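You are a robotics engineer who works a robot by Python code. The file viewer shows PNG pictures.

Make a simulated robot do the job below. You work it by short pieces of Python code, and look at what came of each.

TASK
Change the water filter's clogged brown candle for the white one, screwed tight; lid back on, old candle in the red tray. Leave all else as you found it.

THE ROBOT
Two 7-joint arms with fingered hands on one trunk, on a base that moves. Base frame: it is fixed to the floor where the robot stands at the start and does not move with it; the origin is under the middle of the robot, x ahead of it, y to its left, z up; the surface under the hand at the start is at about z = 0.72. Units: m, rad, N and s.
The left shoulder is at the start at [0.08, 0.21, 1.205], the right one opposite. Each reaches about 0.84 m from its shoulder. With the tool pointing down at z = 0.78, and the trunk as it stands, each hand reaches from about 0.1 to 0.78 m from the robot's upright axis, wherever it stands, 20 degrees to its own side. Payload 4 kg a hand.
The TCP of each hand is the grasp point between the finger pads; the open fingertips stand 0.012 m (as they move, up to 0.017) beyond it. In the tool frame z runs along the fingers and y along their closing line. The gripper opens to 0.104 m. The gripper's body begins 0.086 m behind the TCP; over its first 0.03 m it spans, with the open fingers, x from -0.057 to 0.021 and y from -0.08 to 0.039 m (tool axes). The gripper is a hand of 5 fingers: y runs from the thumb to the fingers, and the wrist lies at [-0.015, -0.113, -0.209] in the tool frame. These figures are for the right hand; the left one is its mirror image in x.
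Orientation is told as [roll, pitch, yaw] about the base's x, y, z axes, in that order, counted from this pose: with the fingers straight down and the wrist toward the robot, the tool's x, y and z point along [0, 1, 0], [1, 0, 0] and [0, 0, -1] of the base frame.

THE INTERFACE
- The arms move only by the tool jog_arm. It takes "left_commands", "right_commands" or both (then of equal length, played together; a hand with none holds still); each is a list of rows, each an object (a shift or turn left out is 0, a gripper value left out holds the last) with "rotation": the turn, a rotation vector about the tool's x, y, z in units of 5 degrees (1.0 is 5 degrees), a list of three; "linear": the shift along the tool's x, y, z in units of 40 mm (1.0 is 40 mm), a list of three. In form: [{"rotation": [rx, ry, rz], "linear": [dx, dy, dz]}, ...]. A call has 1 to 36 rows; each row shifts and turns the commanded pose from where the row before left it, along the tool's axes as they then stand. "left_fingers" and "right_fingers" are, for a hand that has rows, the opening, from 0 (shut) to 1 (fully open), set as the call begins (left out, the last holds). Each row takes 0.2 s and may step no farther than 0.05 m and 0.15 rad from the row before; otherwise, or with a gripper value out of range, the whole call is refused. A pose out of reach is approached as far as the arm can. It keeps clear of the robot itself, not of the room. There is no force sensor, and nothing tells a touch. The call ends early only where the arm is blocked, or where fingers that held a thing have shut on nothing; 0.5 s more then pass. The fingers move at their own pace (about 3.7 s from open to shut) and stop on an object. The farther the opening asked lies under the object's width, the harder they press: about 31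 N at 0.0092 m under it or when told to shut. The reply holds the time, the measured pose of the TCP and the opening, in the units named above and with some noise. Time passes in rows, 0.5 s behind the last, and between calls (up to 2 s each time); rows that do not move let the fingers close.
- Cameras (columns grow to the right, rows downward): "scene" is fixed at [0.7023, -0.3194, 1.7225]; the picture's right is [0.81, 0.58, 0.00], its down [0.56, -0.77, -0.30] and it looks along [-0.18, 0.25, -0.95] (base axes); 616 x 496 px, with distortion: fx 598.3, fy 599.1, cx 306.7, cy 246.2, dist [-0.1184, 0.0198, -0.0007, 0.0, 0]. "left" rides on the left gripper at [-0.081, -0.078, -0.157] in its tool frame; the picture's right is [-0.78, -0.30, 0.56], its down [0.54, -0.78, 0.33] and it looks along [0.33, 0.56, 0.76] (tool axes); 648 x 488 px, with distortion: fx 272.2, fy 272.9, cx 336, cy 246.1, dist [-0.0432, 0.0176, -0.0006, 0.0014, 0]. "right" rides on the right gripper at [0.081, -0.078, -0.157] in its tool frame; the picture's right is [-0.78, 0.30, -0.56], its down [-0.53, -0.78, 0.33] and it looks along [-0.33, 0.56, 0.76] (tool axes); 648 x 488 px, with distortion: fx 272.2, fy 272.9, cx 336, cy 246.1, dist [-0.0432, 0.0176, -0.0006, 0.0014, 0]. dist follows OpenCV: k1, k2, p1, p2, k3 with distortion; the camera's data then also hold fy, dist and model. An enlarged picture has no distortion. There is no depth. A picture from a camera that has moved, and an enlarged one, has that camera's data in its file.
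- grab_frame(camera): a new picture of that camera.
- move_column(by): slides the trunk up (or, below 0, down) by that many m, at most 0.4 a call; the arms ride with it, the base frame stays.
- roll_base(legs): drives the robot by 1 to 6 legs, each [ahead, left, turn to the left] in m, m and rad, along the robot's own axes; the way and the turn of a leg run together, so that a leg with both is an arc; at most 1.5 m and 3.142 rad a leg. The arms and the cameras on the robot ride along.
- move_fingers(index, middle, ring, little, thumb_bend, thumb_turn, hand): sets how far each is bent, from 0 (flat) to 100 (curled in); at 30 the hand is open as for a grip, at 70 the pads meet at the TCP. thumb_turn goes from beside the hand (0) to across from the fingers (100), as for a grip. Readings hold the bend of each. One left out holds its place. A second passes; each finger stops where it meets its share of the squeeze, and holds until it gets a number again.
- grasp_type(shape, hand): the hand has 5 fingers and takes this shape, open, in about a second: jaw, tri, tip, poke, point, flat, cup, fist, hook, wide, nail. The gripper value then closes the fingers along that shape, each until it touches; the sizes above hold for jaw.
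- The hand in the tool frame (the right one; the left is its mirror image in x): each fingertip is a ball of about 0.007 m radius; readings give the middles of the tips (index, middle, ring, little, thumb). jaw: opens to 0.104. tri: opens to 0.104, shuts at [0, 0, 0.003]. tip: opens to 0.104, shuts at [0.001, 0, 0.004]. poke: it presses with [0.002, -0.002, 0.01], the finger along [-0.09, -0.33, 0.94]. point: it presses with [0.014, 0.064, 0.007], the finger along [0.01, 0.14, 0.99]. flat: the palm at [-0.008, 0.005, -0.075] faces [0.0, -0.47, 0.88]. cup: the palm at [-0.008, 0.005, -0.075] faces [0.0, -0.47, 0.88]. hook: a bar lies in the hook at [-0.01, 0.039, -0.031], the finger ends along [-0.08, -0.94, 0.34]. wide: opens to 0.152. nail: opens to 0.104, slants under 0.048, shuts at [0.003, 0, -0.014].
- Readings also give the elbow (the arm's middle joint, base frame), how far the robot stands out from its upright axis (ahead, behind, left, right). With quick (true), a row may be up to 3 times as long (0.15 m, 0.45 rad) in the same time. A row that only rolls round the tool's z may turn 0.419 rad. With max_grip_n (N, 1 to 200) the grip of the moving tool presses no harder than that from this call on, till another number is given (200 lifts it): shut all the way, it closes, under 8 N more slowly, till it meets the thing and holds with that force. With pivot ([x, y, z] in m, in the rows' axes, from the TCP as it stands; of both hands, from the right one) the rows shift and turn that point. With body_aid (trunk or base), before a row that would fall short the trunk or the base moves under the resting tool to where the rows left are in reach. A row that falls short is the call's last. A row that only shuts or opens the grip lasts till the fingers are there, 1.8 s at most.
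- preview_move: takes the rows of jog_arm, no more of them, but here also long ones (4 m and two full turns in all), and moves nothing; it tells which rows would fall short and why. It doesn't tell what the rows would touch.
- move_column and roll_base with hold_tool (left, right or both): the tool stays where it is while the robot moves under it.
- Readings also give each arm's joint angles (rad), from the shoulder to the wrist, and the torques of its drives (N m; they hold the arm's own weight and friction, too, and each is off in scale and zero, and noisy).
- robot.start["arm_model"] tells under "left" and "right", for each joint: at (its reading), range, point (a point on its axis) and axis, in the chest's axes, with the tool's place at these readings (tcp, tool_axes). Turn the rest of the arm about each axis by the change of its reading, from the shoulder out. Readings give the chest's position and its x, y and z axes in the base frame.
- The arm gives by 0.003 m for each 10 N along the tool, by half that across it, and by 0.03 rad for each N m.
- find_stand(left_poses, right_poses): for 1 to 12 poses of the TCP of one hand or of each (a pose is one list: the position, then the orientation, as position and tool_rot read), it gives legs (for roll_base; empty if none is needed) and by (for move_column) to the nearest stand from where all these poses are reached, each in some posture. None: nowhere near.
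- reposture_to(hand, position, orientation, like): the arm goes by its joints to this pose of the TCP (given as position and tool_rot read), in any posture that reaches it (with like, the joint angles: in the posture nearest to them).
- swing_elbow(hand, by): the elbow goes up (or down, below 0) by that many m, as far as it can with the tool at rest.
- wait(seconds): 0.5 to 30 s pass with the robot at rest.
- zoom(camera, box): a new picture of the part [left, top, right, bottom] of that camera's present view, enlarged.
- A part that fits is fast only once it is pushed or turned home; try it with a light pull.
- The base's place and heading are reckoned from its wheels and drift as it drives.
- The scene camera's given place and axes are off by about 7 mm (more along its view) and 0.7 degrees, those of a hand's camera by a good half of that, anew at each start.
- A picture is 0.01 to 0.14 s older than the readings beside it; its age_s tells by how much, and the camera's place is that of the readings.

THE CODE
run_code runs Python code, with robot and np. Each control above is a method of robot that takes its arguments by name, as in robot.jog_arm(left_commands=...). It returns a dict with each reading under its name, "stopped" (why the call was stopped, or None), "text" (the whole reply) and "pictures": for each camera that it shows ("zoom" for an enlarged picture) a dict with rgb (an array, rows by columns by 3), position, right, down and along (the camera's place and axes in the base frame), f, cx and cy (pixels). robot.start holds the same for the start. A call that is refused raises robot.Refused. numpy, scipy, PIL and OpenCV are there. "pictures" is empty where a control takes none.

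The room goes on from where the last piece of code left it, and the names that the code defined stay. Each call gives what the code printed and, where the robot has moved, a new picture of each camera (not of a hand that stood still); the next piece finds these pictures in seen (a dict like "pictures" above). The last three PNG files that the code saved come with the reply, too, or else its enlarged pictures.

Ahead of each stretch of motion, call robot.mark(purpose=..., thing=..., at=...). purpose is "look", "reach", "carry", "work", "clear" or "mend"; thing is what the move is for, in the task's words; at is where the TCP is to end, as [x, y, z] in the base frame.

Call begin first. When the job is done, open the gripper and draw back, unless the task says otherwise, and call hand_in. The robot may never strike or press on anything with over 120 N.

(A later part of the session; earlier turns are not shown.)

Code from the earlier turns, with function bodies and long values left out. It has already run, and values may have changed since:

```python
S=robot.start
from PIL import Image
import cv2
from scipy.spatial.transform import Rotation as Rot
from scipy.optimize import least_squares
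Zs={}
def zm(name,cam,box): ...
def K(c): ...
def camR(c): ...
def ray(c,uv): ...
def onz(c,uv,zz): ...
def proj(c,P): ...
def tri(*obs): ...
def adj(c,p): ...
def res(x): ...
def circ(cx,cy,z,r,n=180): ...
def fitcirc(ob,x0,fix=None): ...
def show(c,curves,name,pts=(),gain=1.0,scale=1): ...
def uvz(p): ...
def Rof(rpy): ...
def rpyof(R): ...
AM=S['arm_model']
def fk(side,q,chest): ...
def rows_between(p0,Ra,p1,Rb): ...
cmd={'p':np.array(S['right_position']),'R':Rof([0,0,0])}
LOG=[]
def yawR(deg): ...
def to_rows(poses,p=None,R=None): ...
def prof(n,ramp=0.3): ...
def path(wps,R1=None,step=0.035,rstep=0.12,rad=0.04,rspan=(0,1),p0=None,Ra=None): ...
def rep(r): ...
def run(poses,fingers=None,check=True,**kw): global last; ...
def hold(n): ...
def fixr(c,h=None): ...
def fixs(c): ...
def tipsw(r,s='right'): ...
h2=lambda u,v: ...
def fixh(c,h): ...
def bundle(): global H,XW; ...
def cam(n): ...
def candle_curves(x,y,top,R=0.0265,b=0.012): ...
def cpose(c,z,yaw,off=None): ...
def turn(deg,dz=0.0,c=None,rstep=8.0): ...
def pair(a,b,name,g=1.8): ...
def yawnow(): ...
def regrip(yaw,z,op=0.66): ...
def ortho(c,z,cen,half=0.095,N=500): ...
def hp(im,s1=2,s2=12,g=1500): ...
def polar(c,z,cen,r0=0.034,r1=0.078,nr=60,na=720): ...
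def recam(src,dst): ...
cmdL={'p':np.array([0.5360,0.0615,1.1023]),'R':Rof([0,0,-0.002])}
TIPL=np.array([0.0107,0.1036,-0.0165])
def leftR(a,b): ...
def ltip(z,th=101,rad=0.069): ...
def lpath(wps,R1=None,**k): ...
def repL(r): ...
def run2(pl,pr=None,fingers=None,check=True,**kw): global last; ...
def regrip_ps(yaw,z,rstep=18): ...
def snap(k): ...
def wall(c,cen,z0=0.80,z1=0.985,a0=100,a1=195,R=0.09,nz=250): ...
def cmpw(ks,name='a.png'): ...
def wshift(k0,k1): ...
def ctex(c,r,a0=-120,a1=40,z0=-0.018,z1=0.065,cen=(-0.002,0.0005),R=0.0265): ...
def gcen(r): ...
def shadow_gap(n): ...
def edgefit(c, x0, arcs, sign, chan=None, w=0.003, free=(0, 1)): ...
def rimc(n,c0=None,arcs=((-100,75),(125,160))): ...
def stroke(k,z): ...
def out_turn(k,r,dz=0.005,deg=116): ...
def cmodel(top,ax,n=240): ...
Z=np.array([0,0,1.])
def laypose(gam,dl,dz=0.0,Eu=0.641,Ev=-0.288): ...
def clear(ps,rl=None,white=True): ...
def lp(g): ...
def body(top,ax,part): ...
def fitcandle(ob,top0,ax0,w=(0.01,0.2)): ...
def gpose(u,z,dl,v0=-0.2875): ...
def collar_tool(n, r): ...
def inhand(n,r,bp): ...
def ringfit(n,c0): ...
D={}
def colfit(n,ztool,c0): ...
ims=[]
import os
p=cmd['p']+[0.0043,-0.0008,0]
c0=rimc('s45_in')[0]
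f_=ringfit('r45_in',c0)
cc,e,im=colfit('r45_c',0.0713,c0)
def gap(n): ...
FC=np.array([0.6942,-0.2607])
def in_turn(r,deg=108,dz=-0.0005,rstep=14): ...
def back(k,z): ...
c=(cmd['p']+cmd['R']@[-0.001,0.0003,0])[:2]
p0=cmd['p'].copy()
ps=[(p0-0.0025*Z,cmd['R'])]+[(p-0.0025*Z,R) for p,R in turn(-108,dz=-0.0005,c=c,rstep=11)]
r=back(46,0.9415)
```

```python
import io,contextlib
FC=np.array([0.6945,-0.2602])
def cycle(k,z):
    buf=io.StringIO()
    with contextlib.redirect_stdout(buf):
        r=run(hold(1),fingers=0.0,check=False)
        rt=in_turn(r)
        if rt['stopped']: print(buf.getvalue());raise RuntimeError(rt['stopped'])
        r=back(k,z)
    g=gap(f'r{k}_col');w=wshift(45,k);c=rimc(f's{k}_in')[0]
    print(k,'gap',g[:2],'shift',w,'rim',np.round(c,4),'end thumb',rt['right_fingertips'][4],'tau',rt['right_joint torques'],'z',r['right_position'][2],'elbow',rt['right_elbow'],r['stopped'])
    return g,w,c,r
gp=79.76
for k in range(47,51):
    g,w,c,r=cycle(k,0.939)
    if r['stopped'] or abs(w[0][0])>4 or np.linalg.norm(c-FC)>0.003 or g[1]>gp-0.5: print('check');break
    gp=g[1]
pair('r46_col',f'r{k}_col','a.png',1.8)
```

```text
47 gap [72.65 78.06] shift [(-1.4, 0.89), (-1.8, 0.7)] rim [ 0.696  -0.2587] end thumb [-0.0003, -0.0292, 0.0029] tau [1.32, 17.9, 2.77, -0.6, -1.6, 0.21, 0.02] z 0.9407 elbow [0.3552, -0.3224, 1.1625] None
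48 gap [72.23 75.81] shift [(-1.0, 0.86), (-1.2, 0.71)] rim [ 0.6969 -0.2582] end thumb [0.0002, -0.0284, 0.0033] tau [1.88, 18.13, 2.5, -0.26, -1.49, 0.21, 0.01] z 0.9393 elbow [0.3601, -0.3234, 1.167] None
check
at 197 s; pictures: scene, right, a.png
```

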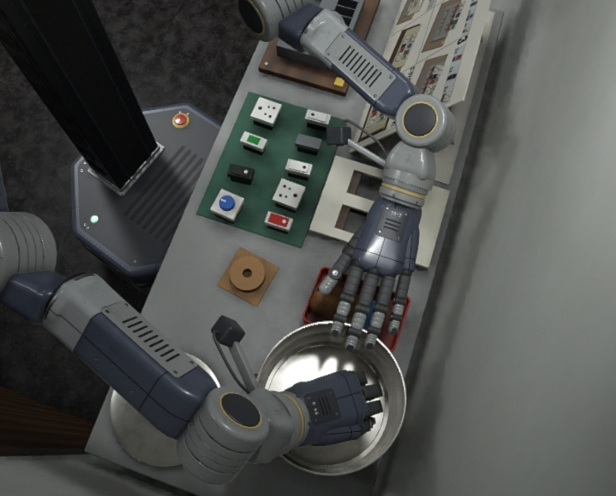

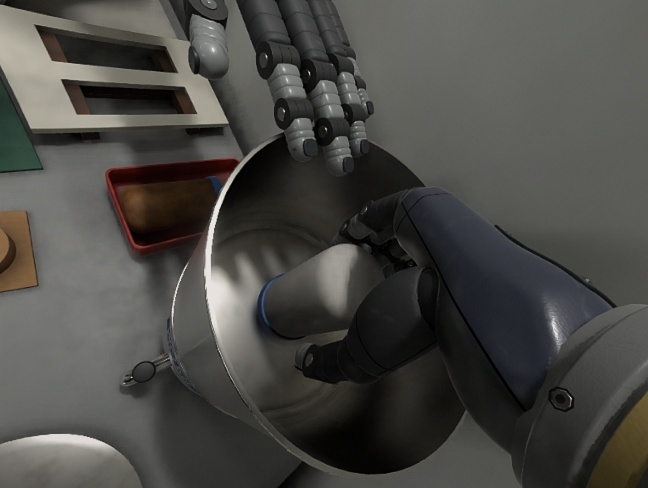

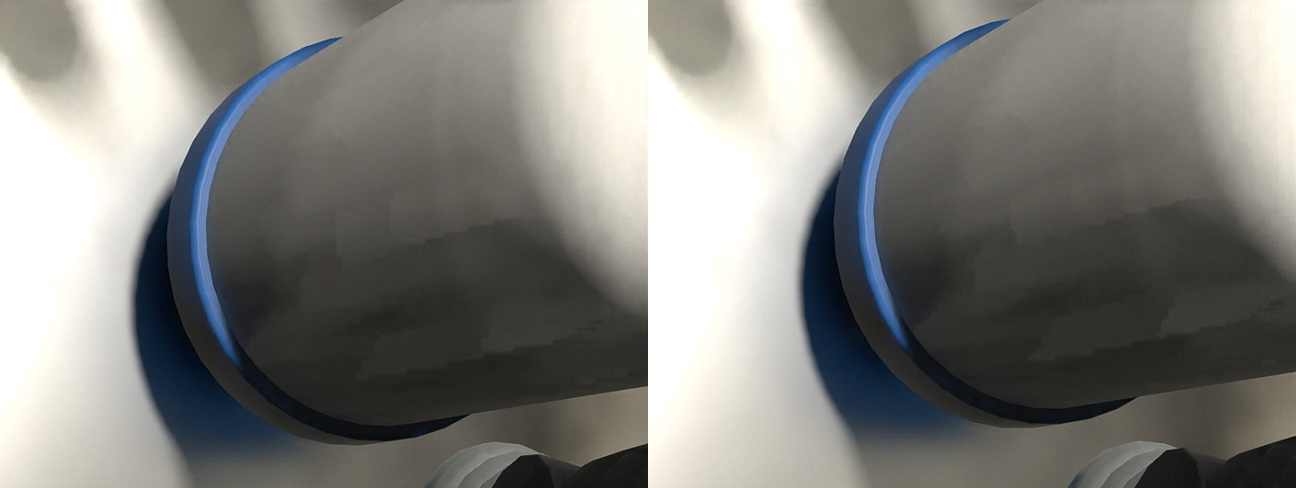

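```python
pair('l45_w','l48_w','a.png',1.8);pair('s45_in','s48_in','b.png',1.3);rep(last);repL(last)
for k in (45,46,47,48):
    c0=rimc(f's{k}_in')[0];x,e=edgefit(cam(f's{k}_in'),(c0[0],c0[1],0.847,0.0842),((-95,-20),(60,150)),+1,w=0.002);print(k,np.round(c0,4),np.round(x[:2]-c0,4),e)
```

```text
t 197.4 stopped None pos [ 0.6927 -0.261   0.9393] rot [ 0.   0.1 52.9] open 0.0698
  err mm [-0.6 -1.7  0.3] deg [-0.05  0.03 -0.12] elbow [0.3314, -0.3548, 1.1397] chest [0.0028, -0.0023, 1.2068]
  q [0.466, 1.381, -1.15, 0.443, 1.672, -1.229, -1.086] tau [-0.42, 18.86, 3.01, 2.21, 0.87, 0.31, -0.12]
  bend [43.0, 43.0, 43.0, 43.0, 44.0, 99.0] tips [[0.0055, 0.0413, 0.0037], [-0.0116, 0.0419, 0.0037], [-0.027, 0.0421, 0.0002], [-0.0433, 0.0443, -0.0127], [-0.0003, -0.0434, 0.0029]]
L err mm [0.8 0.4 5.8] deg [-1.01 -1.32  0.04] elbow [0.3137, 0.1457, 1.0292] q [-0.264, 1.002, 0.051, 0.63, 0.986, -1.148, -1.215] tau [0.79, 11.02, -0.98, 2.28, -0.81, -0.37, 0.2] bend [0.0, 0.0, 0.0, 0.0, 32.0, 0.0]
  tips r,ang,z [(0.0784, 118.5, 0.9922), (0.0665, 100.9, 0.9903), (0.0807, 86.6, 0.99), (0.1137, 80.2, 0.9919), (0.1307, 127.1, 0.9967)]
45 [ 0.6944 -0.2604] [-0.0006 -0.001 ] 0.0004744462771221758
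46 [ 0.6947 -0.2599] [-0.0009 -0.0008] 0.00043996708206351515
47 [ 0.696  -0.2587] [-0.0008 -0.0009] 0.0004391540232918101
48 [ 0.6969 -0.2582] [-0.0009 -0.0008] 0.0005005928010730146
at 197 s; pictures: a.png, b.png
```

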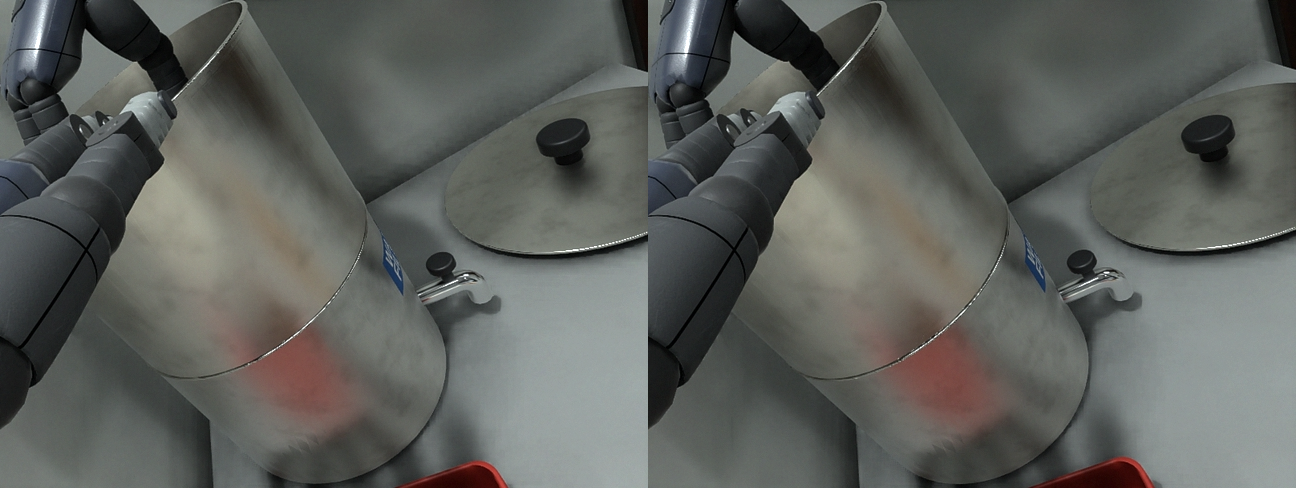

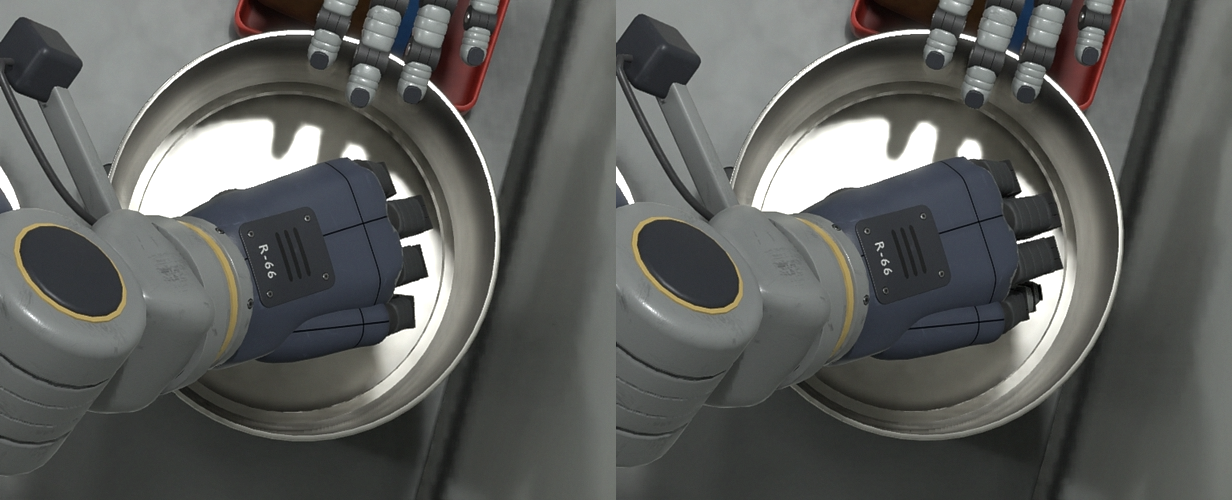

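```python
FC=rimc('s48_in')[0]+[-0.0004,-0.0008]
def cycle(k,z,first=False):
    global FC
    buf=io.StringIO()
    with contextlib.redirect_stdout(buf):
        if first: run([cpose(FC,z,53)],fingers=0.6,check=False)
        r=run(hold(1),fingers=0.0,check=False)
        rt=in_turn(r,rstep=11.5)
        if rt['stopped']: raise RuntimeError(rt['stopped'])
        zm('s_tmp','scene',[230,310,430,496]);FC=rimc('s_tmp',arcs=((-100,60),(160,235)))[0]+[-0.0002,-0.0005]
        r=back(k,z)
    g=gap(f'r{k}_col');w=wshift(45,k);c=rimc(f's{k}_in')[0]
    print(k,'gap',g[:2],'shift',w,'rim',np.round(c,4),'end thumb',rt['right_fingertips'][4],'tau',rt['right_joint torques'],'z',r['right_position'][2],'elbow',rt['right_elbow'],r['stopped'])
    return g,w,c,r
gp=75.81
for k in range(49,55):
    g,w,c,r=cycle(k,0.9385-0.0003*(k-49),first=(k==49))
    if r['stopped'] or abs(w[0][0])>5 or np.linalg.norm(c-FC)>0.003 or np.linalg.norm(c-[0.6969,-0.2582])>0.005 or g[1]>gp-0.5: print('check');break
    gp=g[1]
pair('r18_col',f'r{k}_col','a.png',1.8)
```

```text
49 gap [69.79 73.28] shift [(-1.2, 0.8), (-1.2, 0.82)] rim [ 0.698  -0.2575] end thumb [0.0002, -0.0296, 0.0026] tau [1.61, 20.65, 3.12, -0.26, -1.54, -0.32, -0.12] z 0.9402 elbow [0.3541, -0.3214, 1.1686] None
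50 gap [68.04 71.53] shift [(-2.4, 0.61), (-2.8, 0.8)] rim [ 0.6991 -0.2569] end thumb [-0.0001, -0.0301, 0.0027] tau [1.36, 20.17, 3.22, -0.27, -1.53, -0.04, -0.1] z 0.9382 elbow [0.358, -0.3177, 1.1716] None
51 gap [67.23 69.15] shift [(-2.0, 0.67), (-1.8, 0.83)] rim [ 0.6996 -0.2561] end thumb [0.0006, -0.0294, 0.0025] tau [0.2, 19.18, 3.13, -0.57, -1.16, 0.61, -0.06] z 0.9387 elbow [0.3614, -0.3194, 1.179] None
52 gap [65.38 65.69] shift [(-2.4, 0.69), (-2.6, 0.82)] rim [ 0.6998 -0.2555] end thumb [0.0006, -0.0302, 0.0026] tau [1.84, 21.71, 3.36, -1.42, -1.95, 0.03, -0.01] z 0.9397 elbow [0.3584, -0.3171, 1.1836] None
53 gap [65.14 63.74] shift [(-2.4, 0.72), (-2.4, 0.83)] rim [ 0.6993 -0.2554] end thumb [0.0003, -0.0294, 0.0026] tau [1.11, 16.91, 2.74, -1.01, -0.9, -0.16, -0.19] z 0.9412 elbow [0.3597, -0.322, 1.1875] None
54 gap [63.9  62.64] shift [(-1.8, 0.72), (-2.2, 0.81)] rim [ 0.6986 -0.2557] end thumb [-0.0006, -0.0302, 0.0023] tau [1.47, 18.66, 2.67, -2.13, -1.47, -0.7, -0.17] z 0.9398 elbow [0.3615, -0.3181, 1.1912] None
at 247 s; pictures: scene, right, a.png
```

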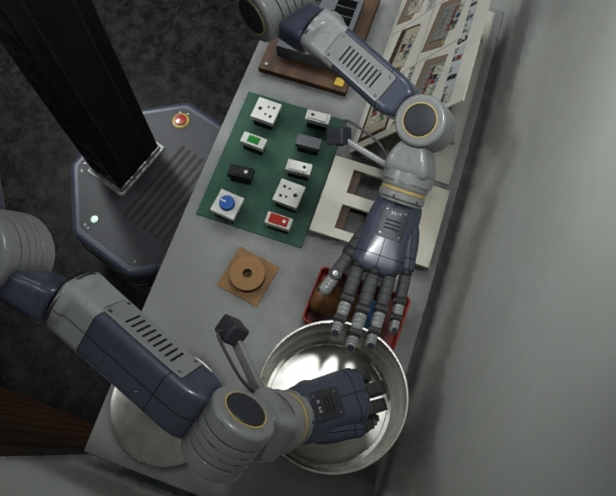

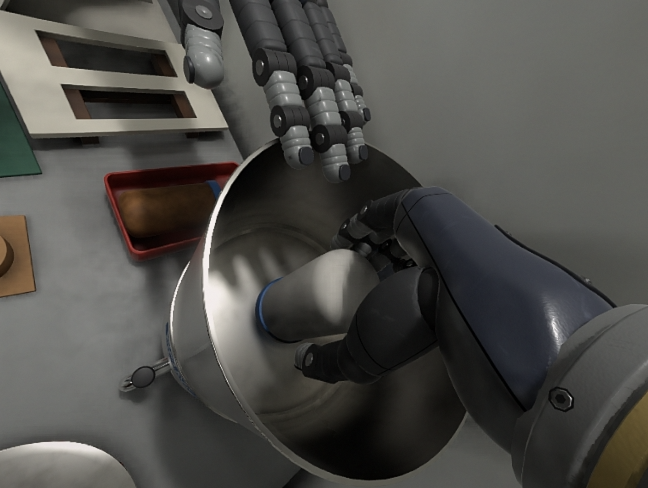

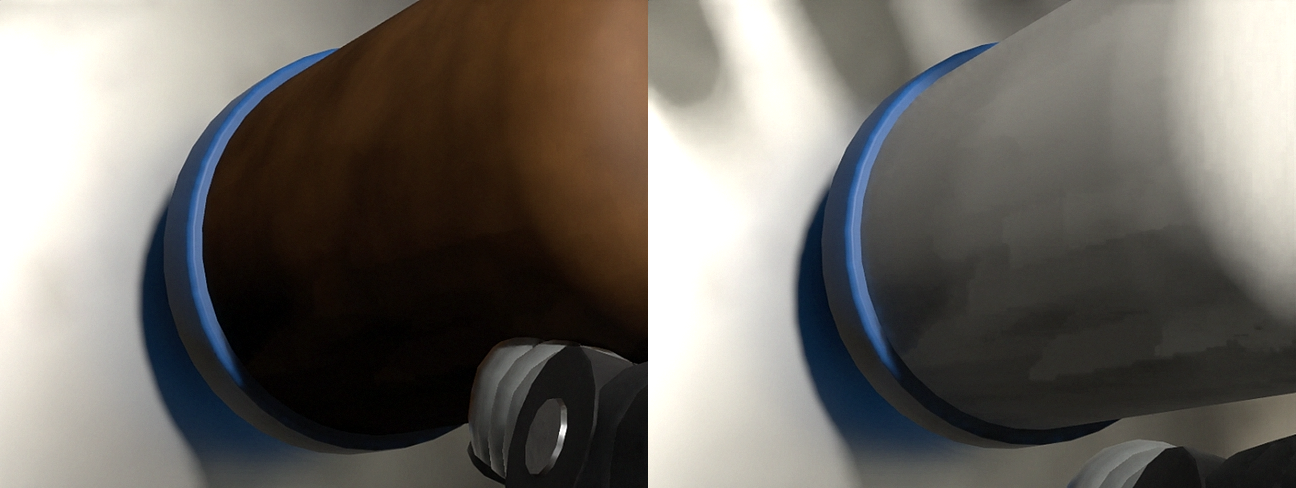

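```python
r=run(hold(1),fingers=0.0,max_grip_n=200,check=False);rg=r
zm('r55a_c','right',[245,235,385,350])
c=0.5*(gcen(r)+FC)
tipnow=cmdL['p']+cmdL['R']@TIPL
r=run2(lpath([tipnow-0.004*Z],step=0.002),turn(-108,dz=-0.0005,c=c,rstep=9));r55=r
snap(55);zm('r55_c','right',[245,235,385,350])
print('shift',wshift(54,55),rimc('s55_in',arcs=((-100,60),(160,235))))
pair('r55a_c','r55_c','a.png',1.5)
```

```text
t 248.6 stopped None pos [ 0.6962 -0.256   0.9394] rot [ 0.1 -0.1 53.1] open 0.0401
  err mm [-0.9 -0.4  2.4] deg [0.16 0.02 0.06] elbow [0.3349, -0.3589, 1.1521] chest [0.0025, -0.0008, 1.2061]
  q [0.461, 1.41, -1.272, 0.426, 1.801, -1.206, -1.096] tau [0.16, 18.33, 2.82, 2.07, 0.86, 0.71, -0.07]
  bend [52.0, 52.0, 58.0, 57.0, 55.0, 100.0] tips [[0.0059, 0.0312, 0.0037], [-0.0118, 0.0309, 0.0041], [-0.0267, 0.0246, 0.0008], [-0.0417, 0.0256, -0.0122], [0.0002, -0.028, 0.0035]]
t 252.1 stopped None pos [ 0.7002 -0.2525  0.9387] rot [  0.1  -0.1 -54.2] open 0.038
  err mm [0.2 1.5 2.2] deg [ 0.02 -0.13  0.8 ] elbow [0.3606, -0.3179, 1.1986] chest [0.0047, -0.0006, 1.2061]
  q [0.302, 1.536, -1.758, 0.768, 1.026, -1.344, 1.534] tau [1.58, 20.4, 3.38, -2.77, -1.73, -0.18, 0.13]
  bend [52.0, 52.0, 58.0, 58.0, 58.0, 100.0] tips [[0.0069, 0.03, 0.0044], [-0.0117, 0.0313, 0.004], [-0.0268, 0.0234, -0.0003], [-0.043, 0.0249, -0.012], [-0.0021, -0.0277, 0.0034]]
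L err mm [ 2.7 -0.3  9.4] deg [-1.3  -1.37  0.01] elbow [0.3133, 0.1479, 1.0246] q [-0.262, 1.0, 0.044, 0.625, 0.998, -1.141, -1.222] tau [1.12, 9.01, -1.4, 1.5, -1.34, -0.61, 0.17] bend [0.0, 0.0, 0.0, 0.0, 32.0, 0.0]
  tips r,ang,z [(0.0774, 121.6, 0.9931), (0.0638, 103.2, 0.9912), (0.0774, 87.0, 0.99), (0.1093, 80.8, 0.9917), (0.1287, 128.9, 0.9965)]
shift [(-0.4, 0.94), (-0.2, 0.92)] (array([ 0.69785803, -0.25594895]), np.float64(0.00011))
at 252 s; pictures: scene, right, left, a.png
```

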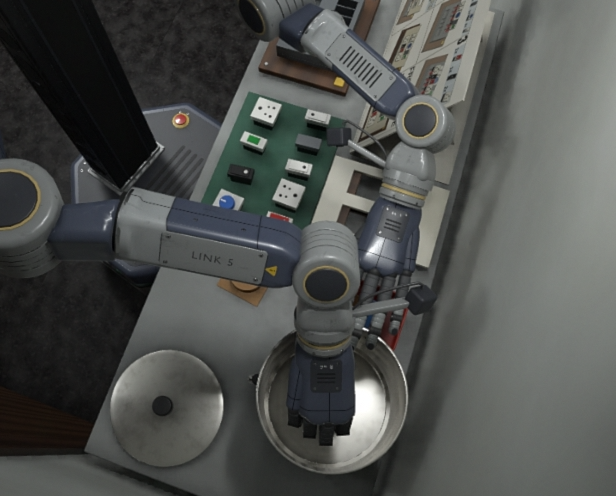

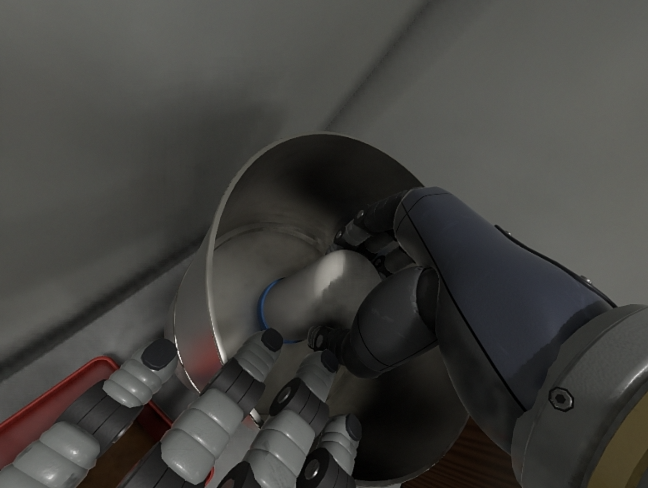

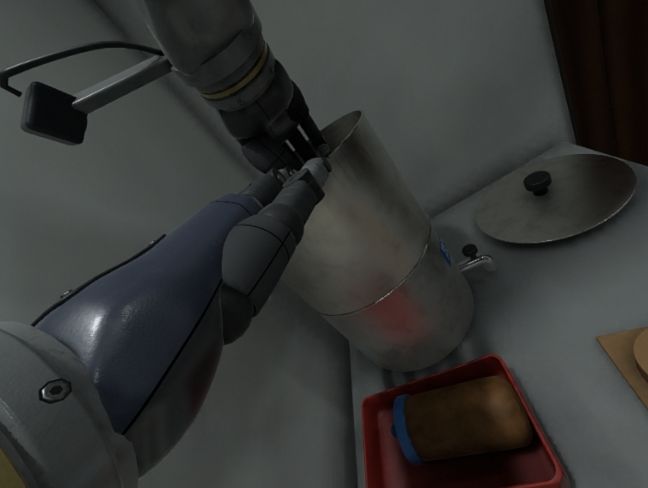

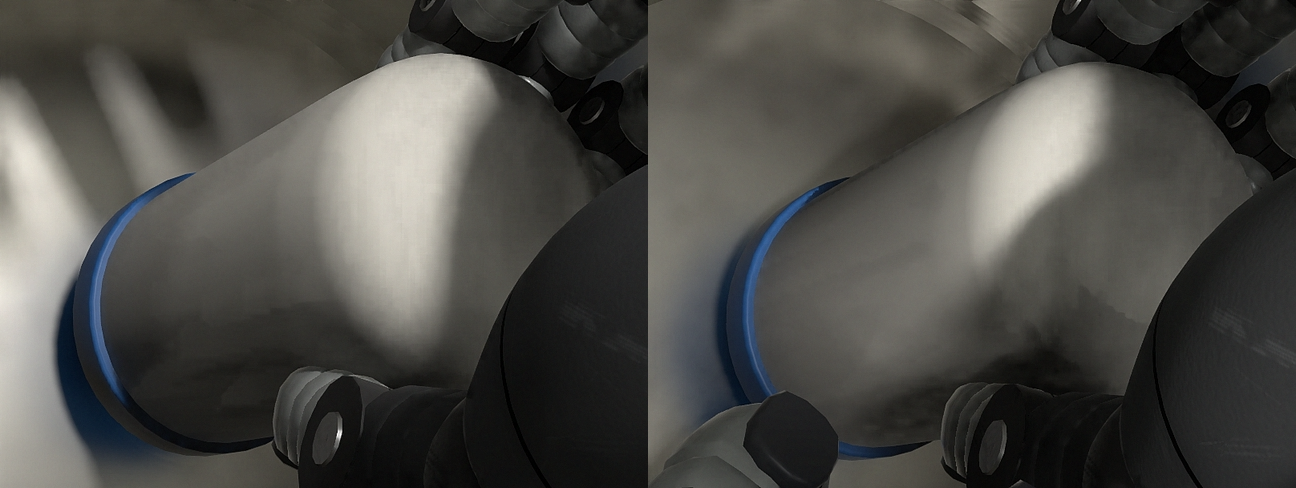

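```python
FC=np.array([0.6978,-0.2562])
r=run([(np.r_[p[:2],0.9355],R) for p,R in regrip_ps(20,0.9355)],fingers=0.66)
r=run(hold(1),fingers=0.0,check=False);r56=r
def look(k):
    snap(k);zm(f'r{k}_c','right',[245,235,385,350]);zm(f'r{k}_t','right',[290,245,380,325])
look(56)
c=0.5*(gcen(r)+FC)
r=run(turn(-25,c=c,rstep=5),check=False);repL(r);r57=r
look(57);print('shift',wshift(56,57),rimc('s57_in',arcs=((-100,60),(125,150))))
def texpair(ks,name):
    Image.fromarray(np.vstack([np.hstack([Zs[f'r{k}_t']['rgb'] for k in ks]),np.hstack([np.dstack([hp(Zs[f'r{k}_t']['rgb'],2,8,4000)]*3) for k in ks])])).save(name)
texpair([56,57],'a.png')
```

```text
t 254.0 stopped None pos [ 0.6965 -0.2558  0.9395] rot [ 0.1 -0.2 20.7] open 0.0697
  err mm [-0.8 -1.   4. ] deg [ 0.11 -0.14  0.68] elbow [0.3064, -0.4009, 1.1651] chest [0.0022, -0.0014, 1.2045]
  q [0.639, 1.435, -1.529, 0.89, 1.524, -0.871, -0.141] tau [0.21, 16.62, 4.59, 0.68, 0.09, 0.99, -0.07]
  bend [43.0, 43.0, 44.0, 44.0, 43.0, 99.0] tips [[0.0063, 0.041, 0.0041], [-0.0117, 0.0414, 0.0039], [-0.0269, 0.0418, 0.0002], [-0.0427, 0.0416, -0.012], [0.0004, -0.042, 0.0037]]
t 256.7 stopped None pos [ 0.6967 -0.2558  0.9396] rot [ 0.1 -0.1 20.7] open 0.0395
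  err mm [-0.6 -1.   4.1] deg [ 0.13 -0.01  0.68] elbow [0.3064, -0.4009, 1.1651] chest [0.002, -0.0013, 1.2045]
  q [0.637, 1.435, -1.527, 0.885, 1.525, -0.874, -0.143] tau [0.57, 17.83, 5.25, -0.49, -0.16, 1.56, -0.16]
  bend [51.0, 52.0, 58.0, 48.0, 55.0, 100.0] tips [[0.0061, 0.0315, 0.0049], [-0.0112, 0.0295, 0.0044], [-0.0271, 0.0231, 0.0004], [-0.0429, 0.0387, -0.0117], [0.0003, -0.0284, 0.0026]]
t 258.4 stopped None pos [ 0.6953 -0.2526  0.9385] rot [ 0.3 -0.1 -3.3] open 0.036
  err mm [-2.7  1.8  3. ] deg [ 0.33 -0.14  1.68] elbow [0.3135, -0.3959, 1.1905] chest [0.0013, -0.0009, 1.2028]
  q [0.609, 1.527, -1.71, 1.014, 1.248, -0.864, 0.62] tau [1.61, 18.12, 5.67, -3.27, -0.94, 1.22, 0.42]
  bend [53.0, 53.0, 58.0, 50.0, 58.0, 100.0] tips [[0.0096, 0.0281, 0.0042], [-0.0112, 0.0295, 0.0044], [-0.0271, 0.0231, 0.0004], [-0.0434, 0.0355, -0.0118], [-0.0078, -0.0293, 0.0013]]
L err mm [2.6 0.8 9.8] deg [-1.4  -1.41  0.36] elbow [0.3157, 0.1464, 1.0252] q [-0.258, 1.007, 0.042, 0.623, 1.0, -1.145, -1.211] tau [0.19, 8.21, -1.78, 0.83, -1.48, -1.03, -0.01] bend [0.0, 0.0, 0.0, 0.0, 32.0, 0.0]
  tips r,ang,z [(0.0763, 119.5, 0.9923), (0.0647, 102.3, 0.9918), (0.0788, 87.0, 0.9895), (0.1108, 80.6, 0.9922), (0.1289, 128.4, 0.997)]
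shift [(-1.2, 0.8), (-0.8, 0.81)] (array([ 0.69670567, -0.2556537 ]), np.float64(0.0001))
at 258 s; pictures: scene, right, left, a.png
```

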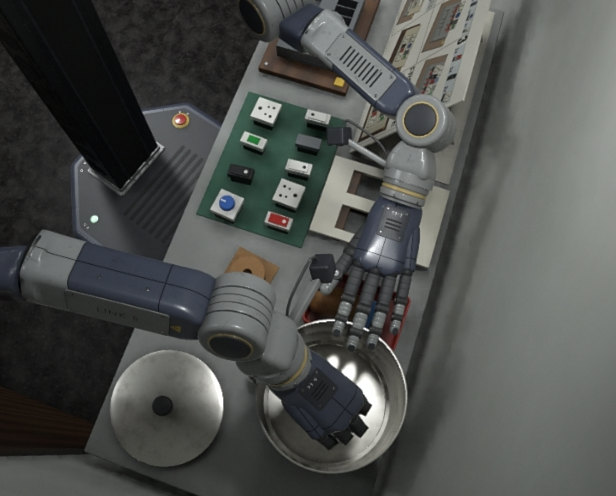

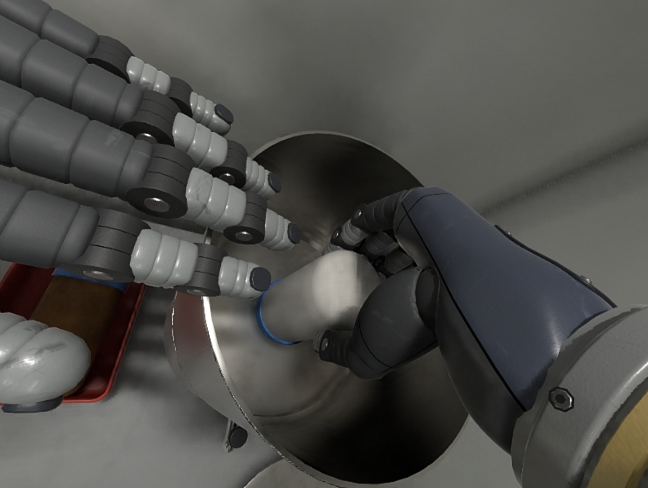

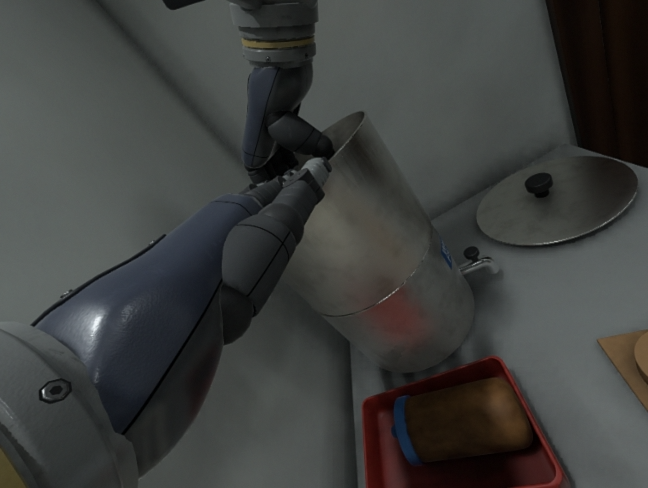

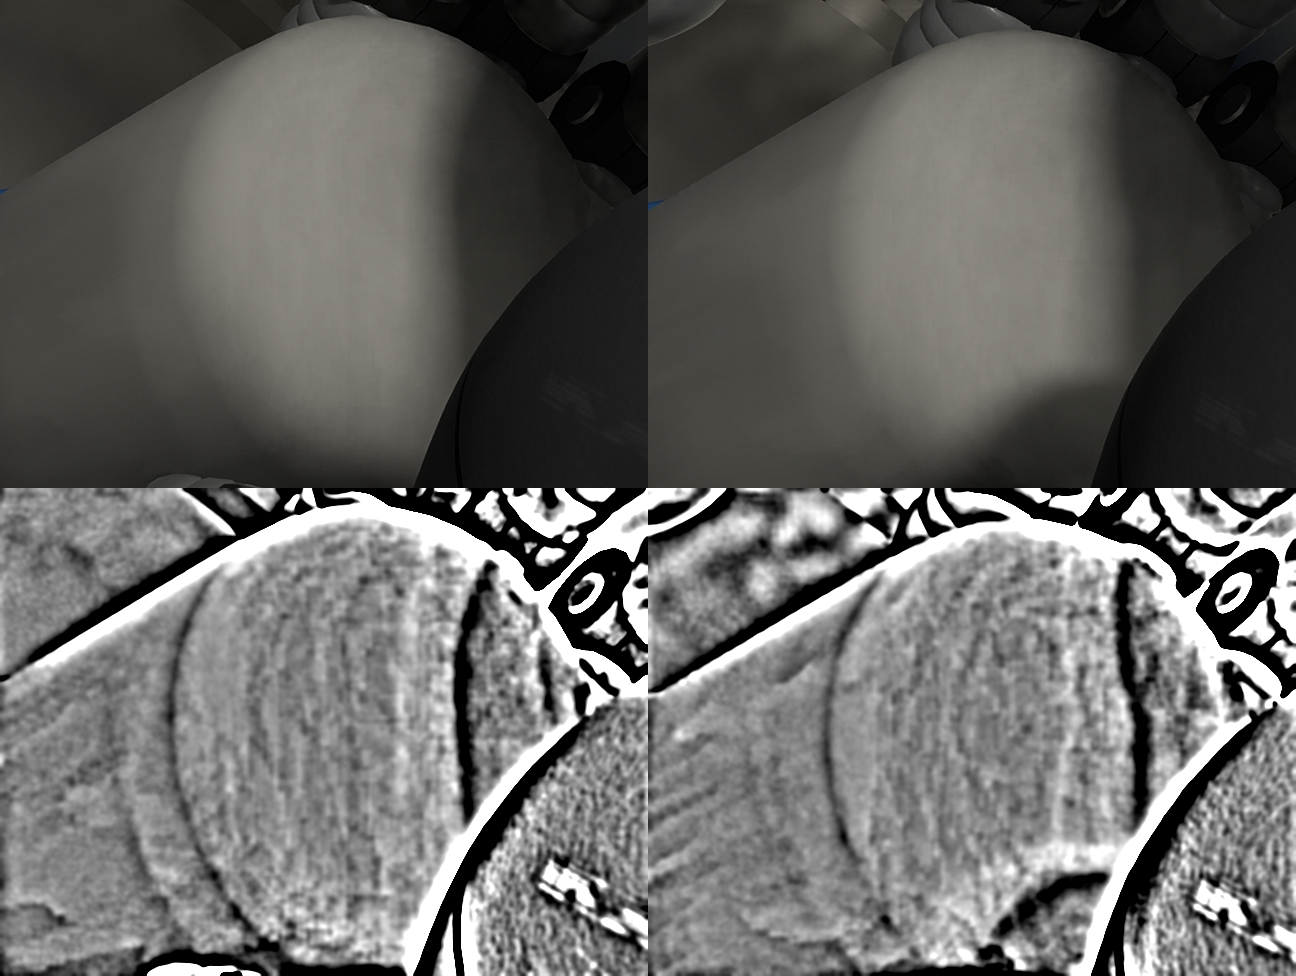

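```python
zm('r57_col','right',[240,270,320,350])
r=run(turn(-12,c=c,rstep=4),check=False);repL(r);r58=r
look(58);zm('r58_col','right',[240,270,320,350]);print('shift',wshift(56,58),rimc('s58_in',arcs=((-100,60),(125,150))))
pair('r57_col','r58_col','a.png',2.0);pair('l56_w','l58_w','b.png',1.8)
```

```text
t 259.7 stopped None pos [ 0.6952 -0.253   0.9388] rot [  0.3   0.1 -15.1] open 0.0366
  err mm [-3.2  1.3  3.3] deg [0.31 0.03 1.87] elbow [0.3237, -0.3879, 1.1986] chest [0.0029, -0.0016, 1.2034]
  q [0.564, 1.545, -1.737, 1.023, 1.133, -0.962, 0.916] tau [1.33, 18.88, 5.02, -3.15, -1.27, 0.92, 0.46]
  bend [52.0, 55.0, 58.0, 50.0, 55.0, 99.0] tips [[0.0068, 0.0298, 0.0037], [-0.0127, 0.027, 0.0037], [-0.0271, 0.0231, 0.0004], [-0.0434, 0.0355, -0.0118], [0.0033, -0.0303, 0.0031]]
L err mm [2.4 0.2 8. ] deg [-0.93 -1.19  0.44] elbow [0.3132, 0.1465, 1.0244] q [-0.26, 1.007, 0.038, 0.623, 0.993, -1.143, -1.206] tau [-0.05, 10.03, -1.48, 2.23, -0.84, -0.98, 0.09] bend [0.0, 0.0, 0.0, 0.0, 32.0, 0.0]
  tips r,ang,z [(0.0755, 122.4, 0.9967), (0.0637, 102.3, 0.9892), (0.0771, 86.5, 0.9888), (0.1098, 80.5, 0.9899), (0.1279, 128.7, 0.995)]
shift [(0.0, 0.43), (-4.6, 0.71)] (array([ 0.6975159 , -0.25089378]), np.float64(0.00011))
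at 260 s; pictures: scene, right, a.png, b.png
```

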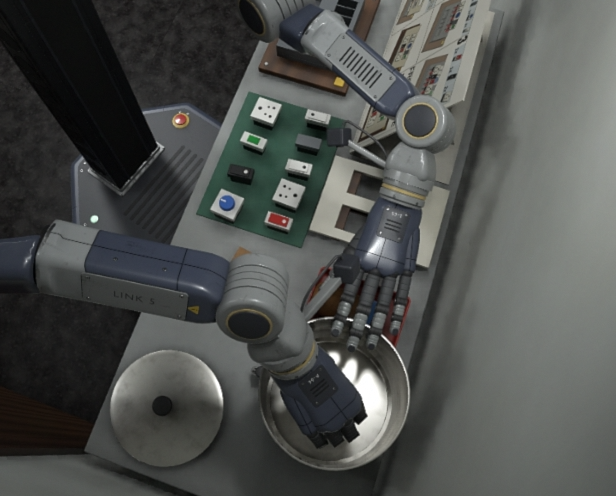

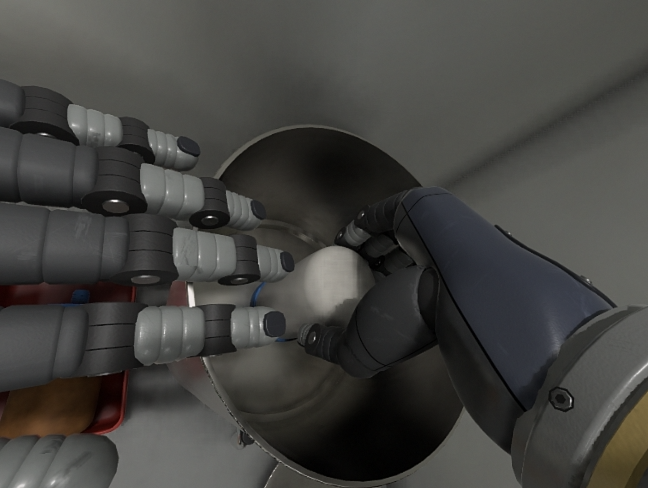

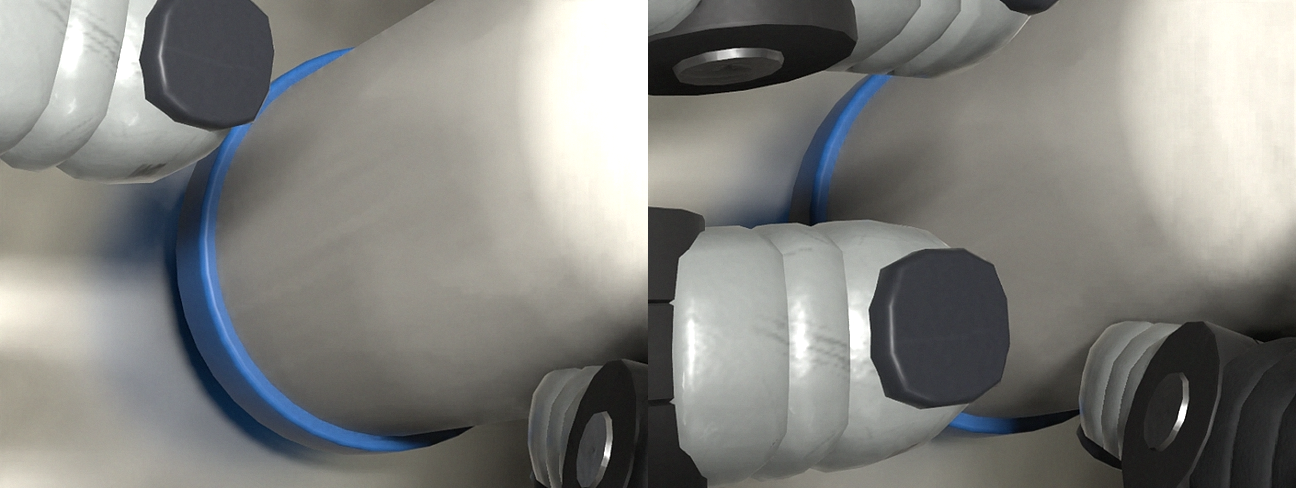

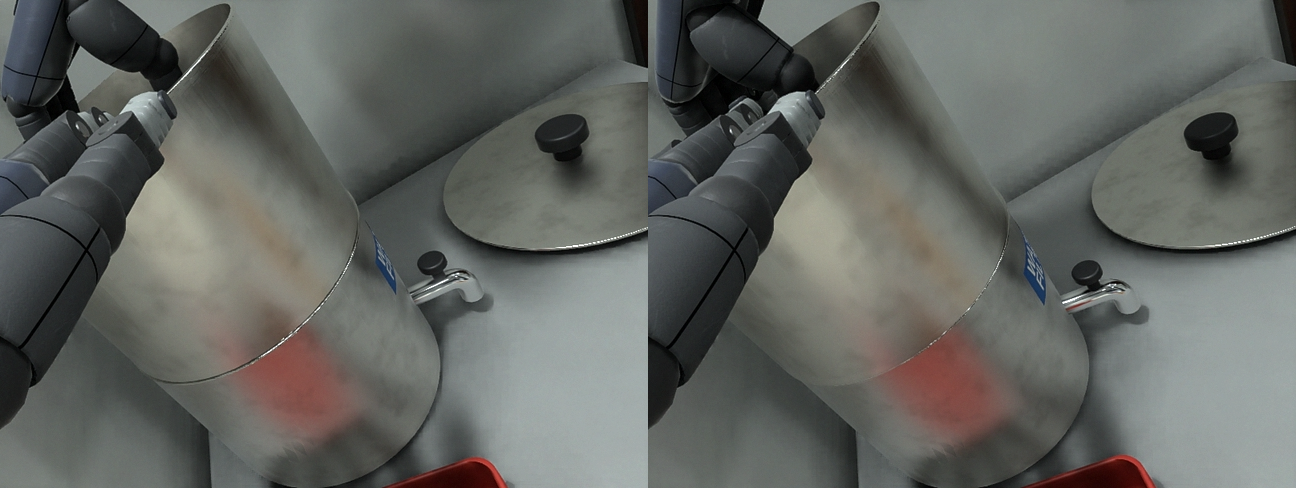

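```python
cs={56:(0.6978,-0.256),57:(0.6967,-0.2557),58:(0.6975,-0.2509)}
top=np.hstack([hp(wall(cam(f'l{k}_w'),cs[k]),2.5,14,3000) for k in cs]);bot=np.hstack([hp(ortho(cam(f's{k}_in'),0.847,cs[k],half=0.088,N=475),2,9,3000) for k in cs])
Image.fromarray(np.vstack([top,bot])).save('a.png')
pair('s56_in','s58_in','b.png',1.3)
def toptex(k,c):
    im=ortho(cam(f'r{k}_t'),0.9675,c,half=0.024,N=480);return hp(im,2,7,6000)
Image.fromarray(np.hstack([toptex(k,cs[k]) for k in cs])).save('c.png')
```

```text
at 260 s; pictures: a.png, b.png, c.png
```

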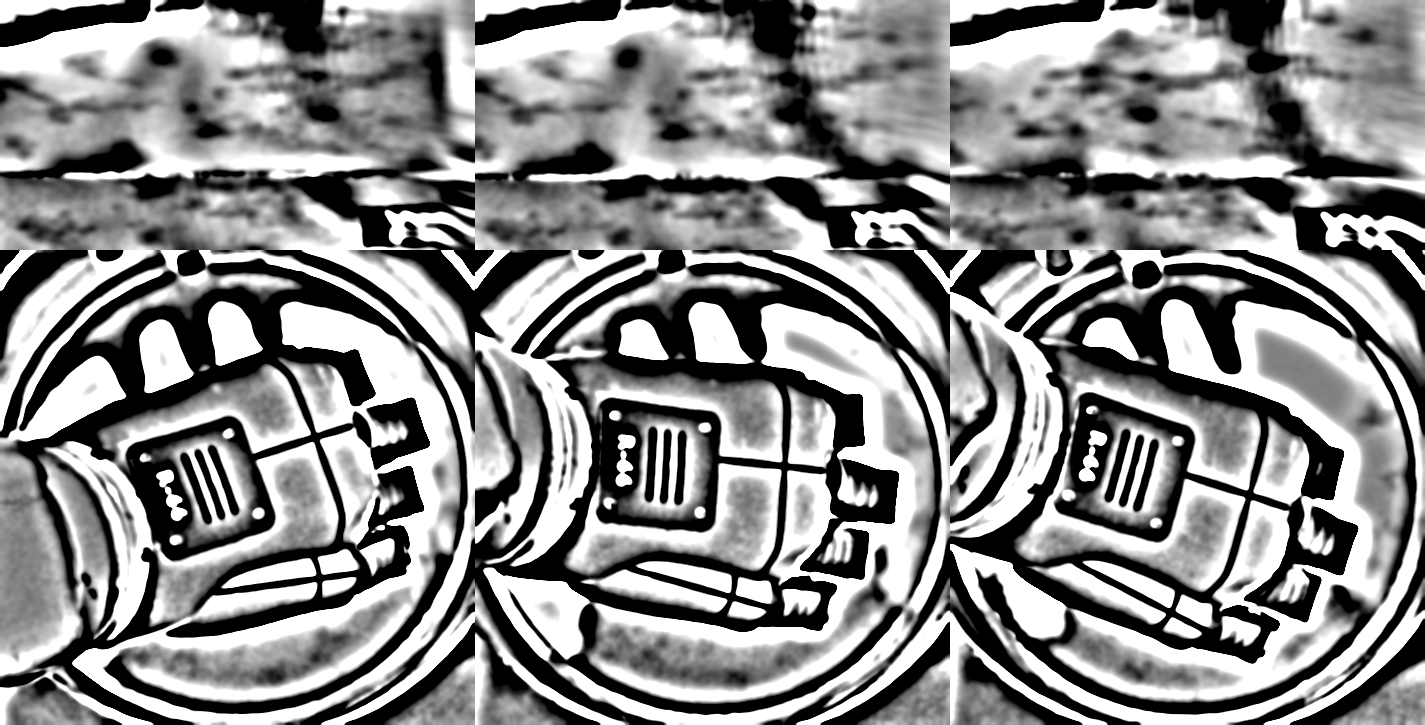

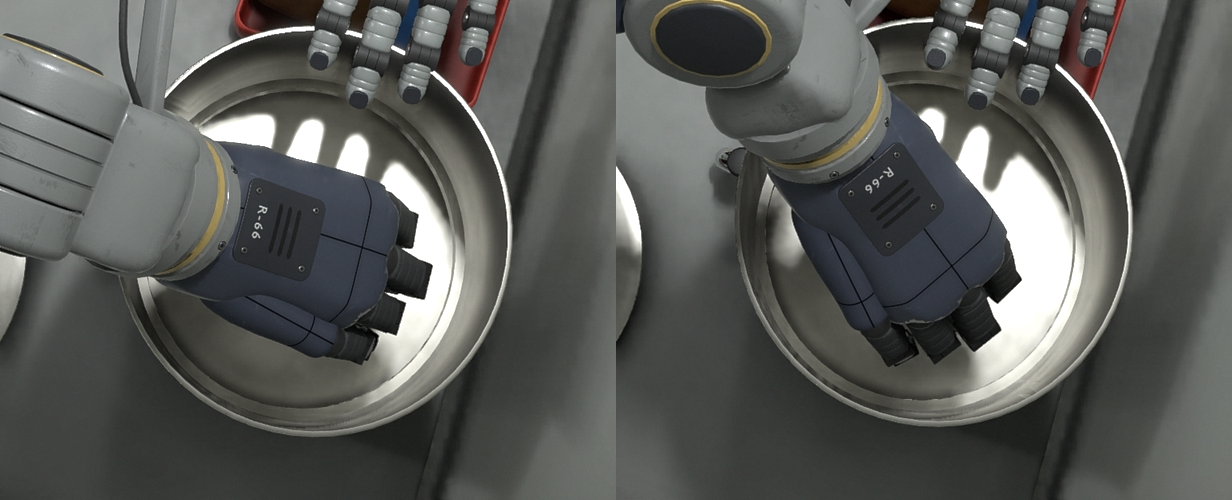

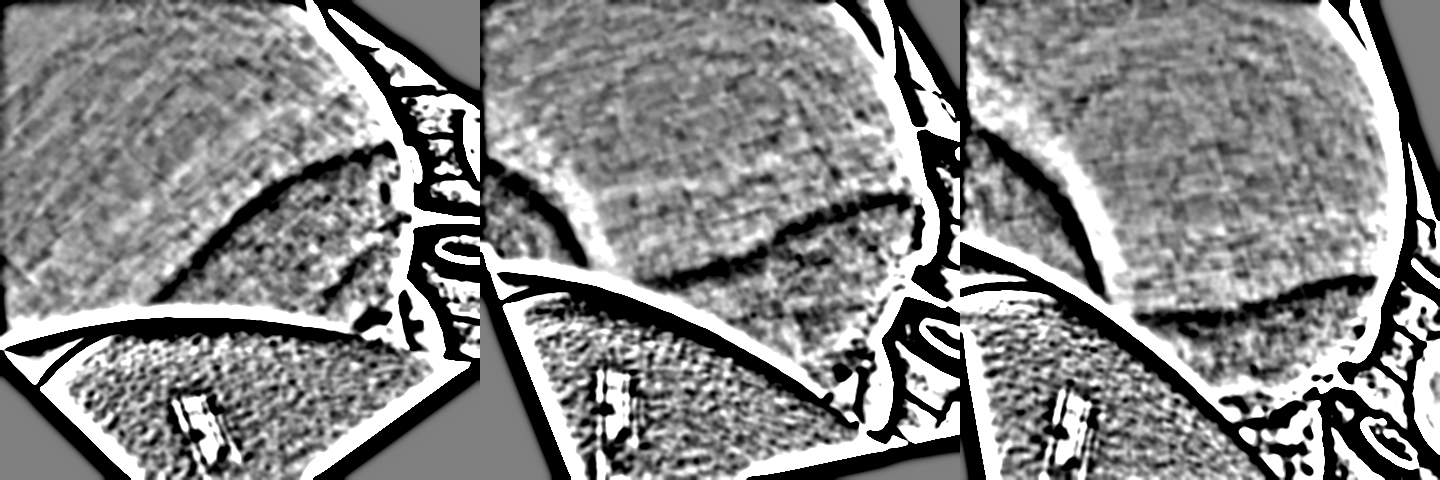

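```python
def frames(q,chest,side='right'):
    m=AM[side];R=np.eye(3);Rs=[]
    for i in range(7):
        a=np.array(m['axis'][i]);a=a/np.linalg.norm(a);R=R@Rot.from_rotvec(a*(q[i]-m['at'][i])).as_matrix();Rs.append(R)
    return Rs
def reg(r):
    ch=(np.array(r['chest position']),np.array(r['chest axes']));q=r['right_joint angles'];p,R,pts,axs=fk('right',q,ch);Rs=frames(q,ch)
    A=np.zeros((7,28))
    for j in range(7):
        for l in range(j,7):
            for k in range(3): A[j,3*l+k]=axs[j]@np.cross(Rs[l][:,k],[0,0,9.81])
        A[j,21+j]=1
    J=np.array([np.r_[np.cross(axs[j],p-pts[j]),axs[j]] for j in range(7)]);return A,J
free=[S]+[x[0] for x in LOG if x[0]['right_opening']>0.06]
W=1/np.array([.3,.5,.2,.3,.08,.1,.04])
A=np.vstack([reg(r_)[0]*W[:,None] for r_ in free]);b=np.concatenate([np.array(r_['right_joint torques'])*W for r_ in free])
th=np.linalg.solve(A.T@A+1e-2*np.eye(28),A.T@b);print(len(free),np.round(((A@th-b).reshape(-1,7)/W).std(0),3))
def wrench(r):
    A,J=reg(r);d=np.array(r['right_joint torques'])-A@th;M=J*W[:,None];Cv=np.linalg.inv(M.T@M+np.diag([.01,.01,.01,1,1,1]));return Cv@M.T@(d*W),np.sqrt(np.diag(Cv))
for x in LOG:
    r_=x[0]
    if r_['time_s'] in (28.7,29.9,31.4,34.2,43.9,52.7,53.4,65.0,67.1,140.5,144.5,172.1,180.3,252.1,256.7,258.4,259.7) or (225<r_['time_s']<248 and r_['right_opening']<0.05):
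        w,s=wrench(r_);print(r_['time_s'],round(np.degrees(r_['right_tool_rot'][2])),'F',np.round(w[:3],1),'M',np.round(w[3:],2),'sd',round(s[5],2))
```

```text
32 [0.259 0.422 0.177 0.203 0.057 0.068 0.039]
28.7 -70 F [ 3.5 -1.5  0.4] M [ 0.06  0.59 -0.25] sd 0.29
29.9 -56 F [-1.3 -0.1 -0.3] M [-0.02 -0.21  0.25] sd 0.22
31.4 -21 F [ 5.4 -1.4  0.4] M [0.18 0.7  0.18] sd 0.11
34.2 53 F [-4.  -0.2  4. ] M [ 0.   -0.57 -0.19] sd 0.34
43.9 52 F [ 1.  -0.2  4.9] M [0.11 0.42 0.38] sd 0.33
52.7 52 F [ 1.6 -0.4  5.3] M [0.11 0.45 0.42] sd 0.34
53.4 52 F [-0.9 -0.   7.6] M [ 0.   -0.12  0.  ] sd 0.33
65.0 -25 F [-2.1 -3.3  1.6] M [0.14 0.01 0.14] sd 0.12
67.1 50 F [-2.  -0.5  1.3] M [0.06 0.35 0.33] sd 0.32
140.5 61 F [-0.2 -0.3  3.2] M [0.1  0.04 0.13] sd 0.39
144.5 -15 F [-0.2 -0.7  1.9] M [ 0.1  -0.17  0.19] sd 0.1
172.1 28 F [-0.1 -0.2  2.3] M [ 0.02 -0.01 -0.02] sd 0.18
180.3 -55 F [ 3.2 -2.8  0.1] M [-0.11  0.29 -0.19] sd 0.21
227.1 -55 F [-0.1 -3.   5.9] M [ 0.15 -0.2   0.06] sd 0.22
232.6 53 F [-0.7  0.7  0.2] M [-0.09  0.03 -0.02] sd 0.32
235.5 -55 F [-0.6 -1.7 -0.7] M [ 0.16 -0.01  0.09] sd 0.22
240.5 53 F [ 4.  -1.1 -0.1] M [0.11 0.98 0.52] sd 0.32
243.4 -55 F [ 1.7 -1.8  2.2] M [-0.29  0.71 -0.45] sd 0.22
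252.1 -54 F [ 3.4 -1.9  4.3] M [-0.04  0.53 -0.5 ] sd 0.22
256.7 21 F [ 5.1 -1.6  0.4] M [0.16 0.37 0.22] sd 0.17
258.4 -3 F [ 7.9 -2.2  0.9] M [ 0.16  0.66 -0.52] sd 0.12
259.7 -15 F [ 6.8 -1.5  0.6] M [-0.06  0.31 -0.69] sd 0.11
at 260 s; pictures: none, as the robot has not moved
```

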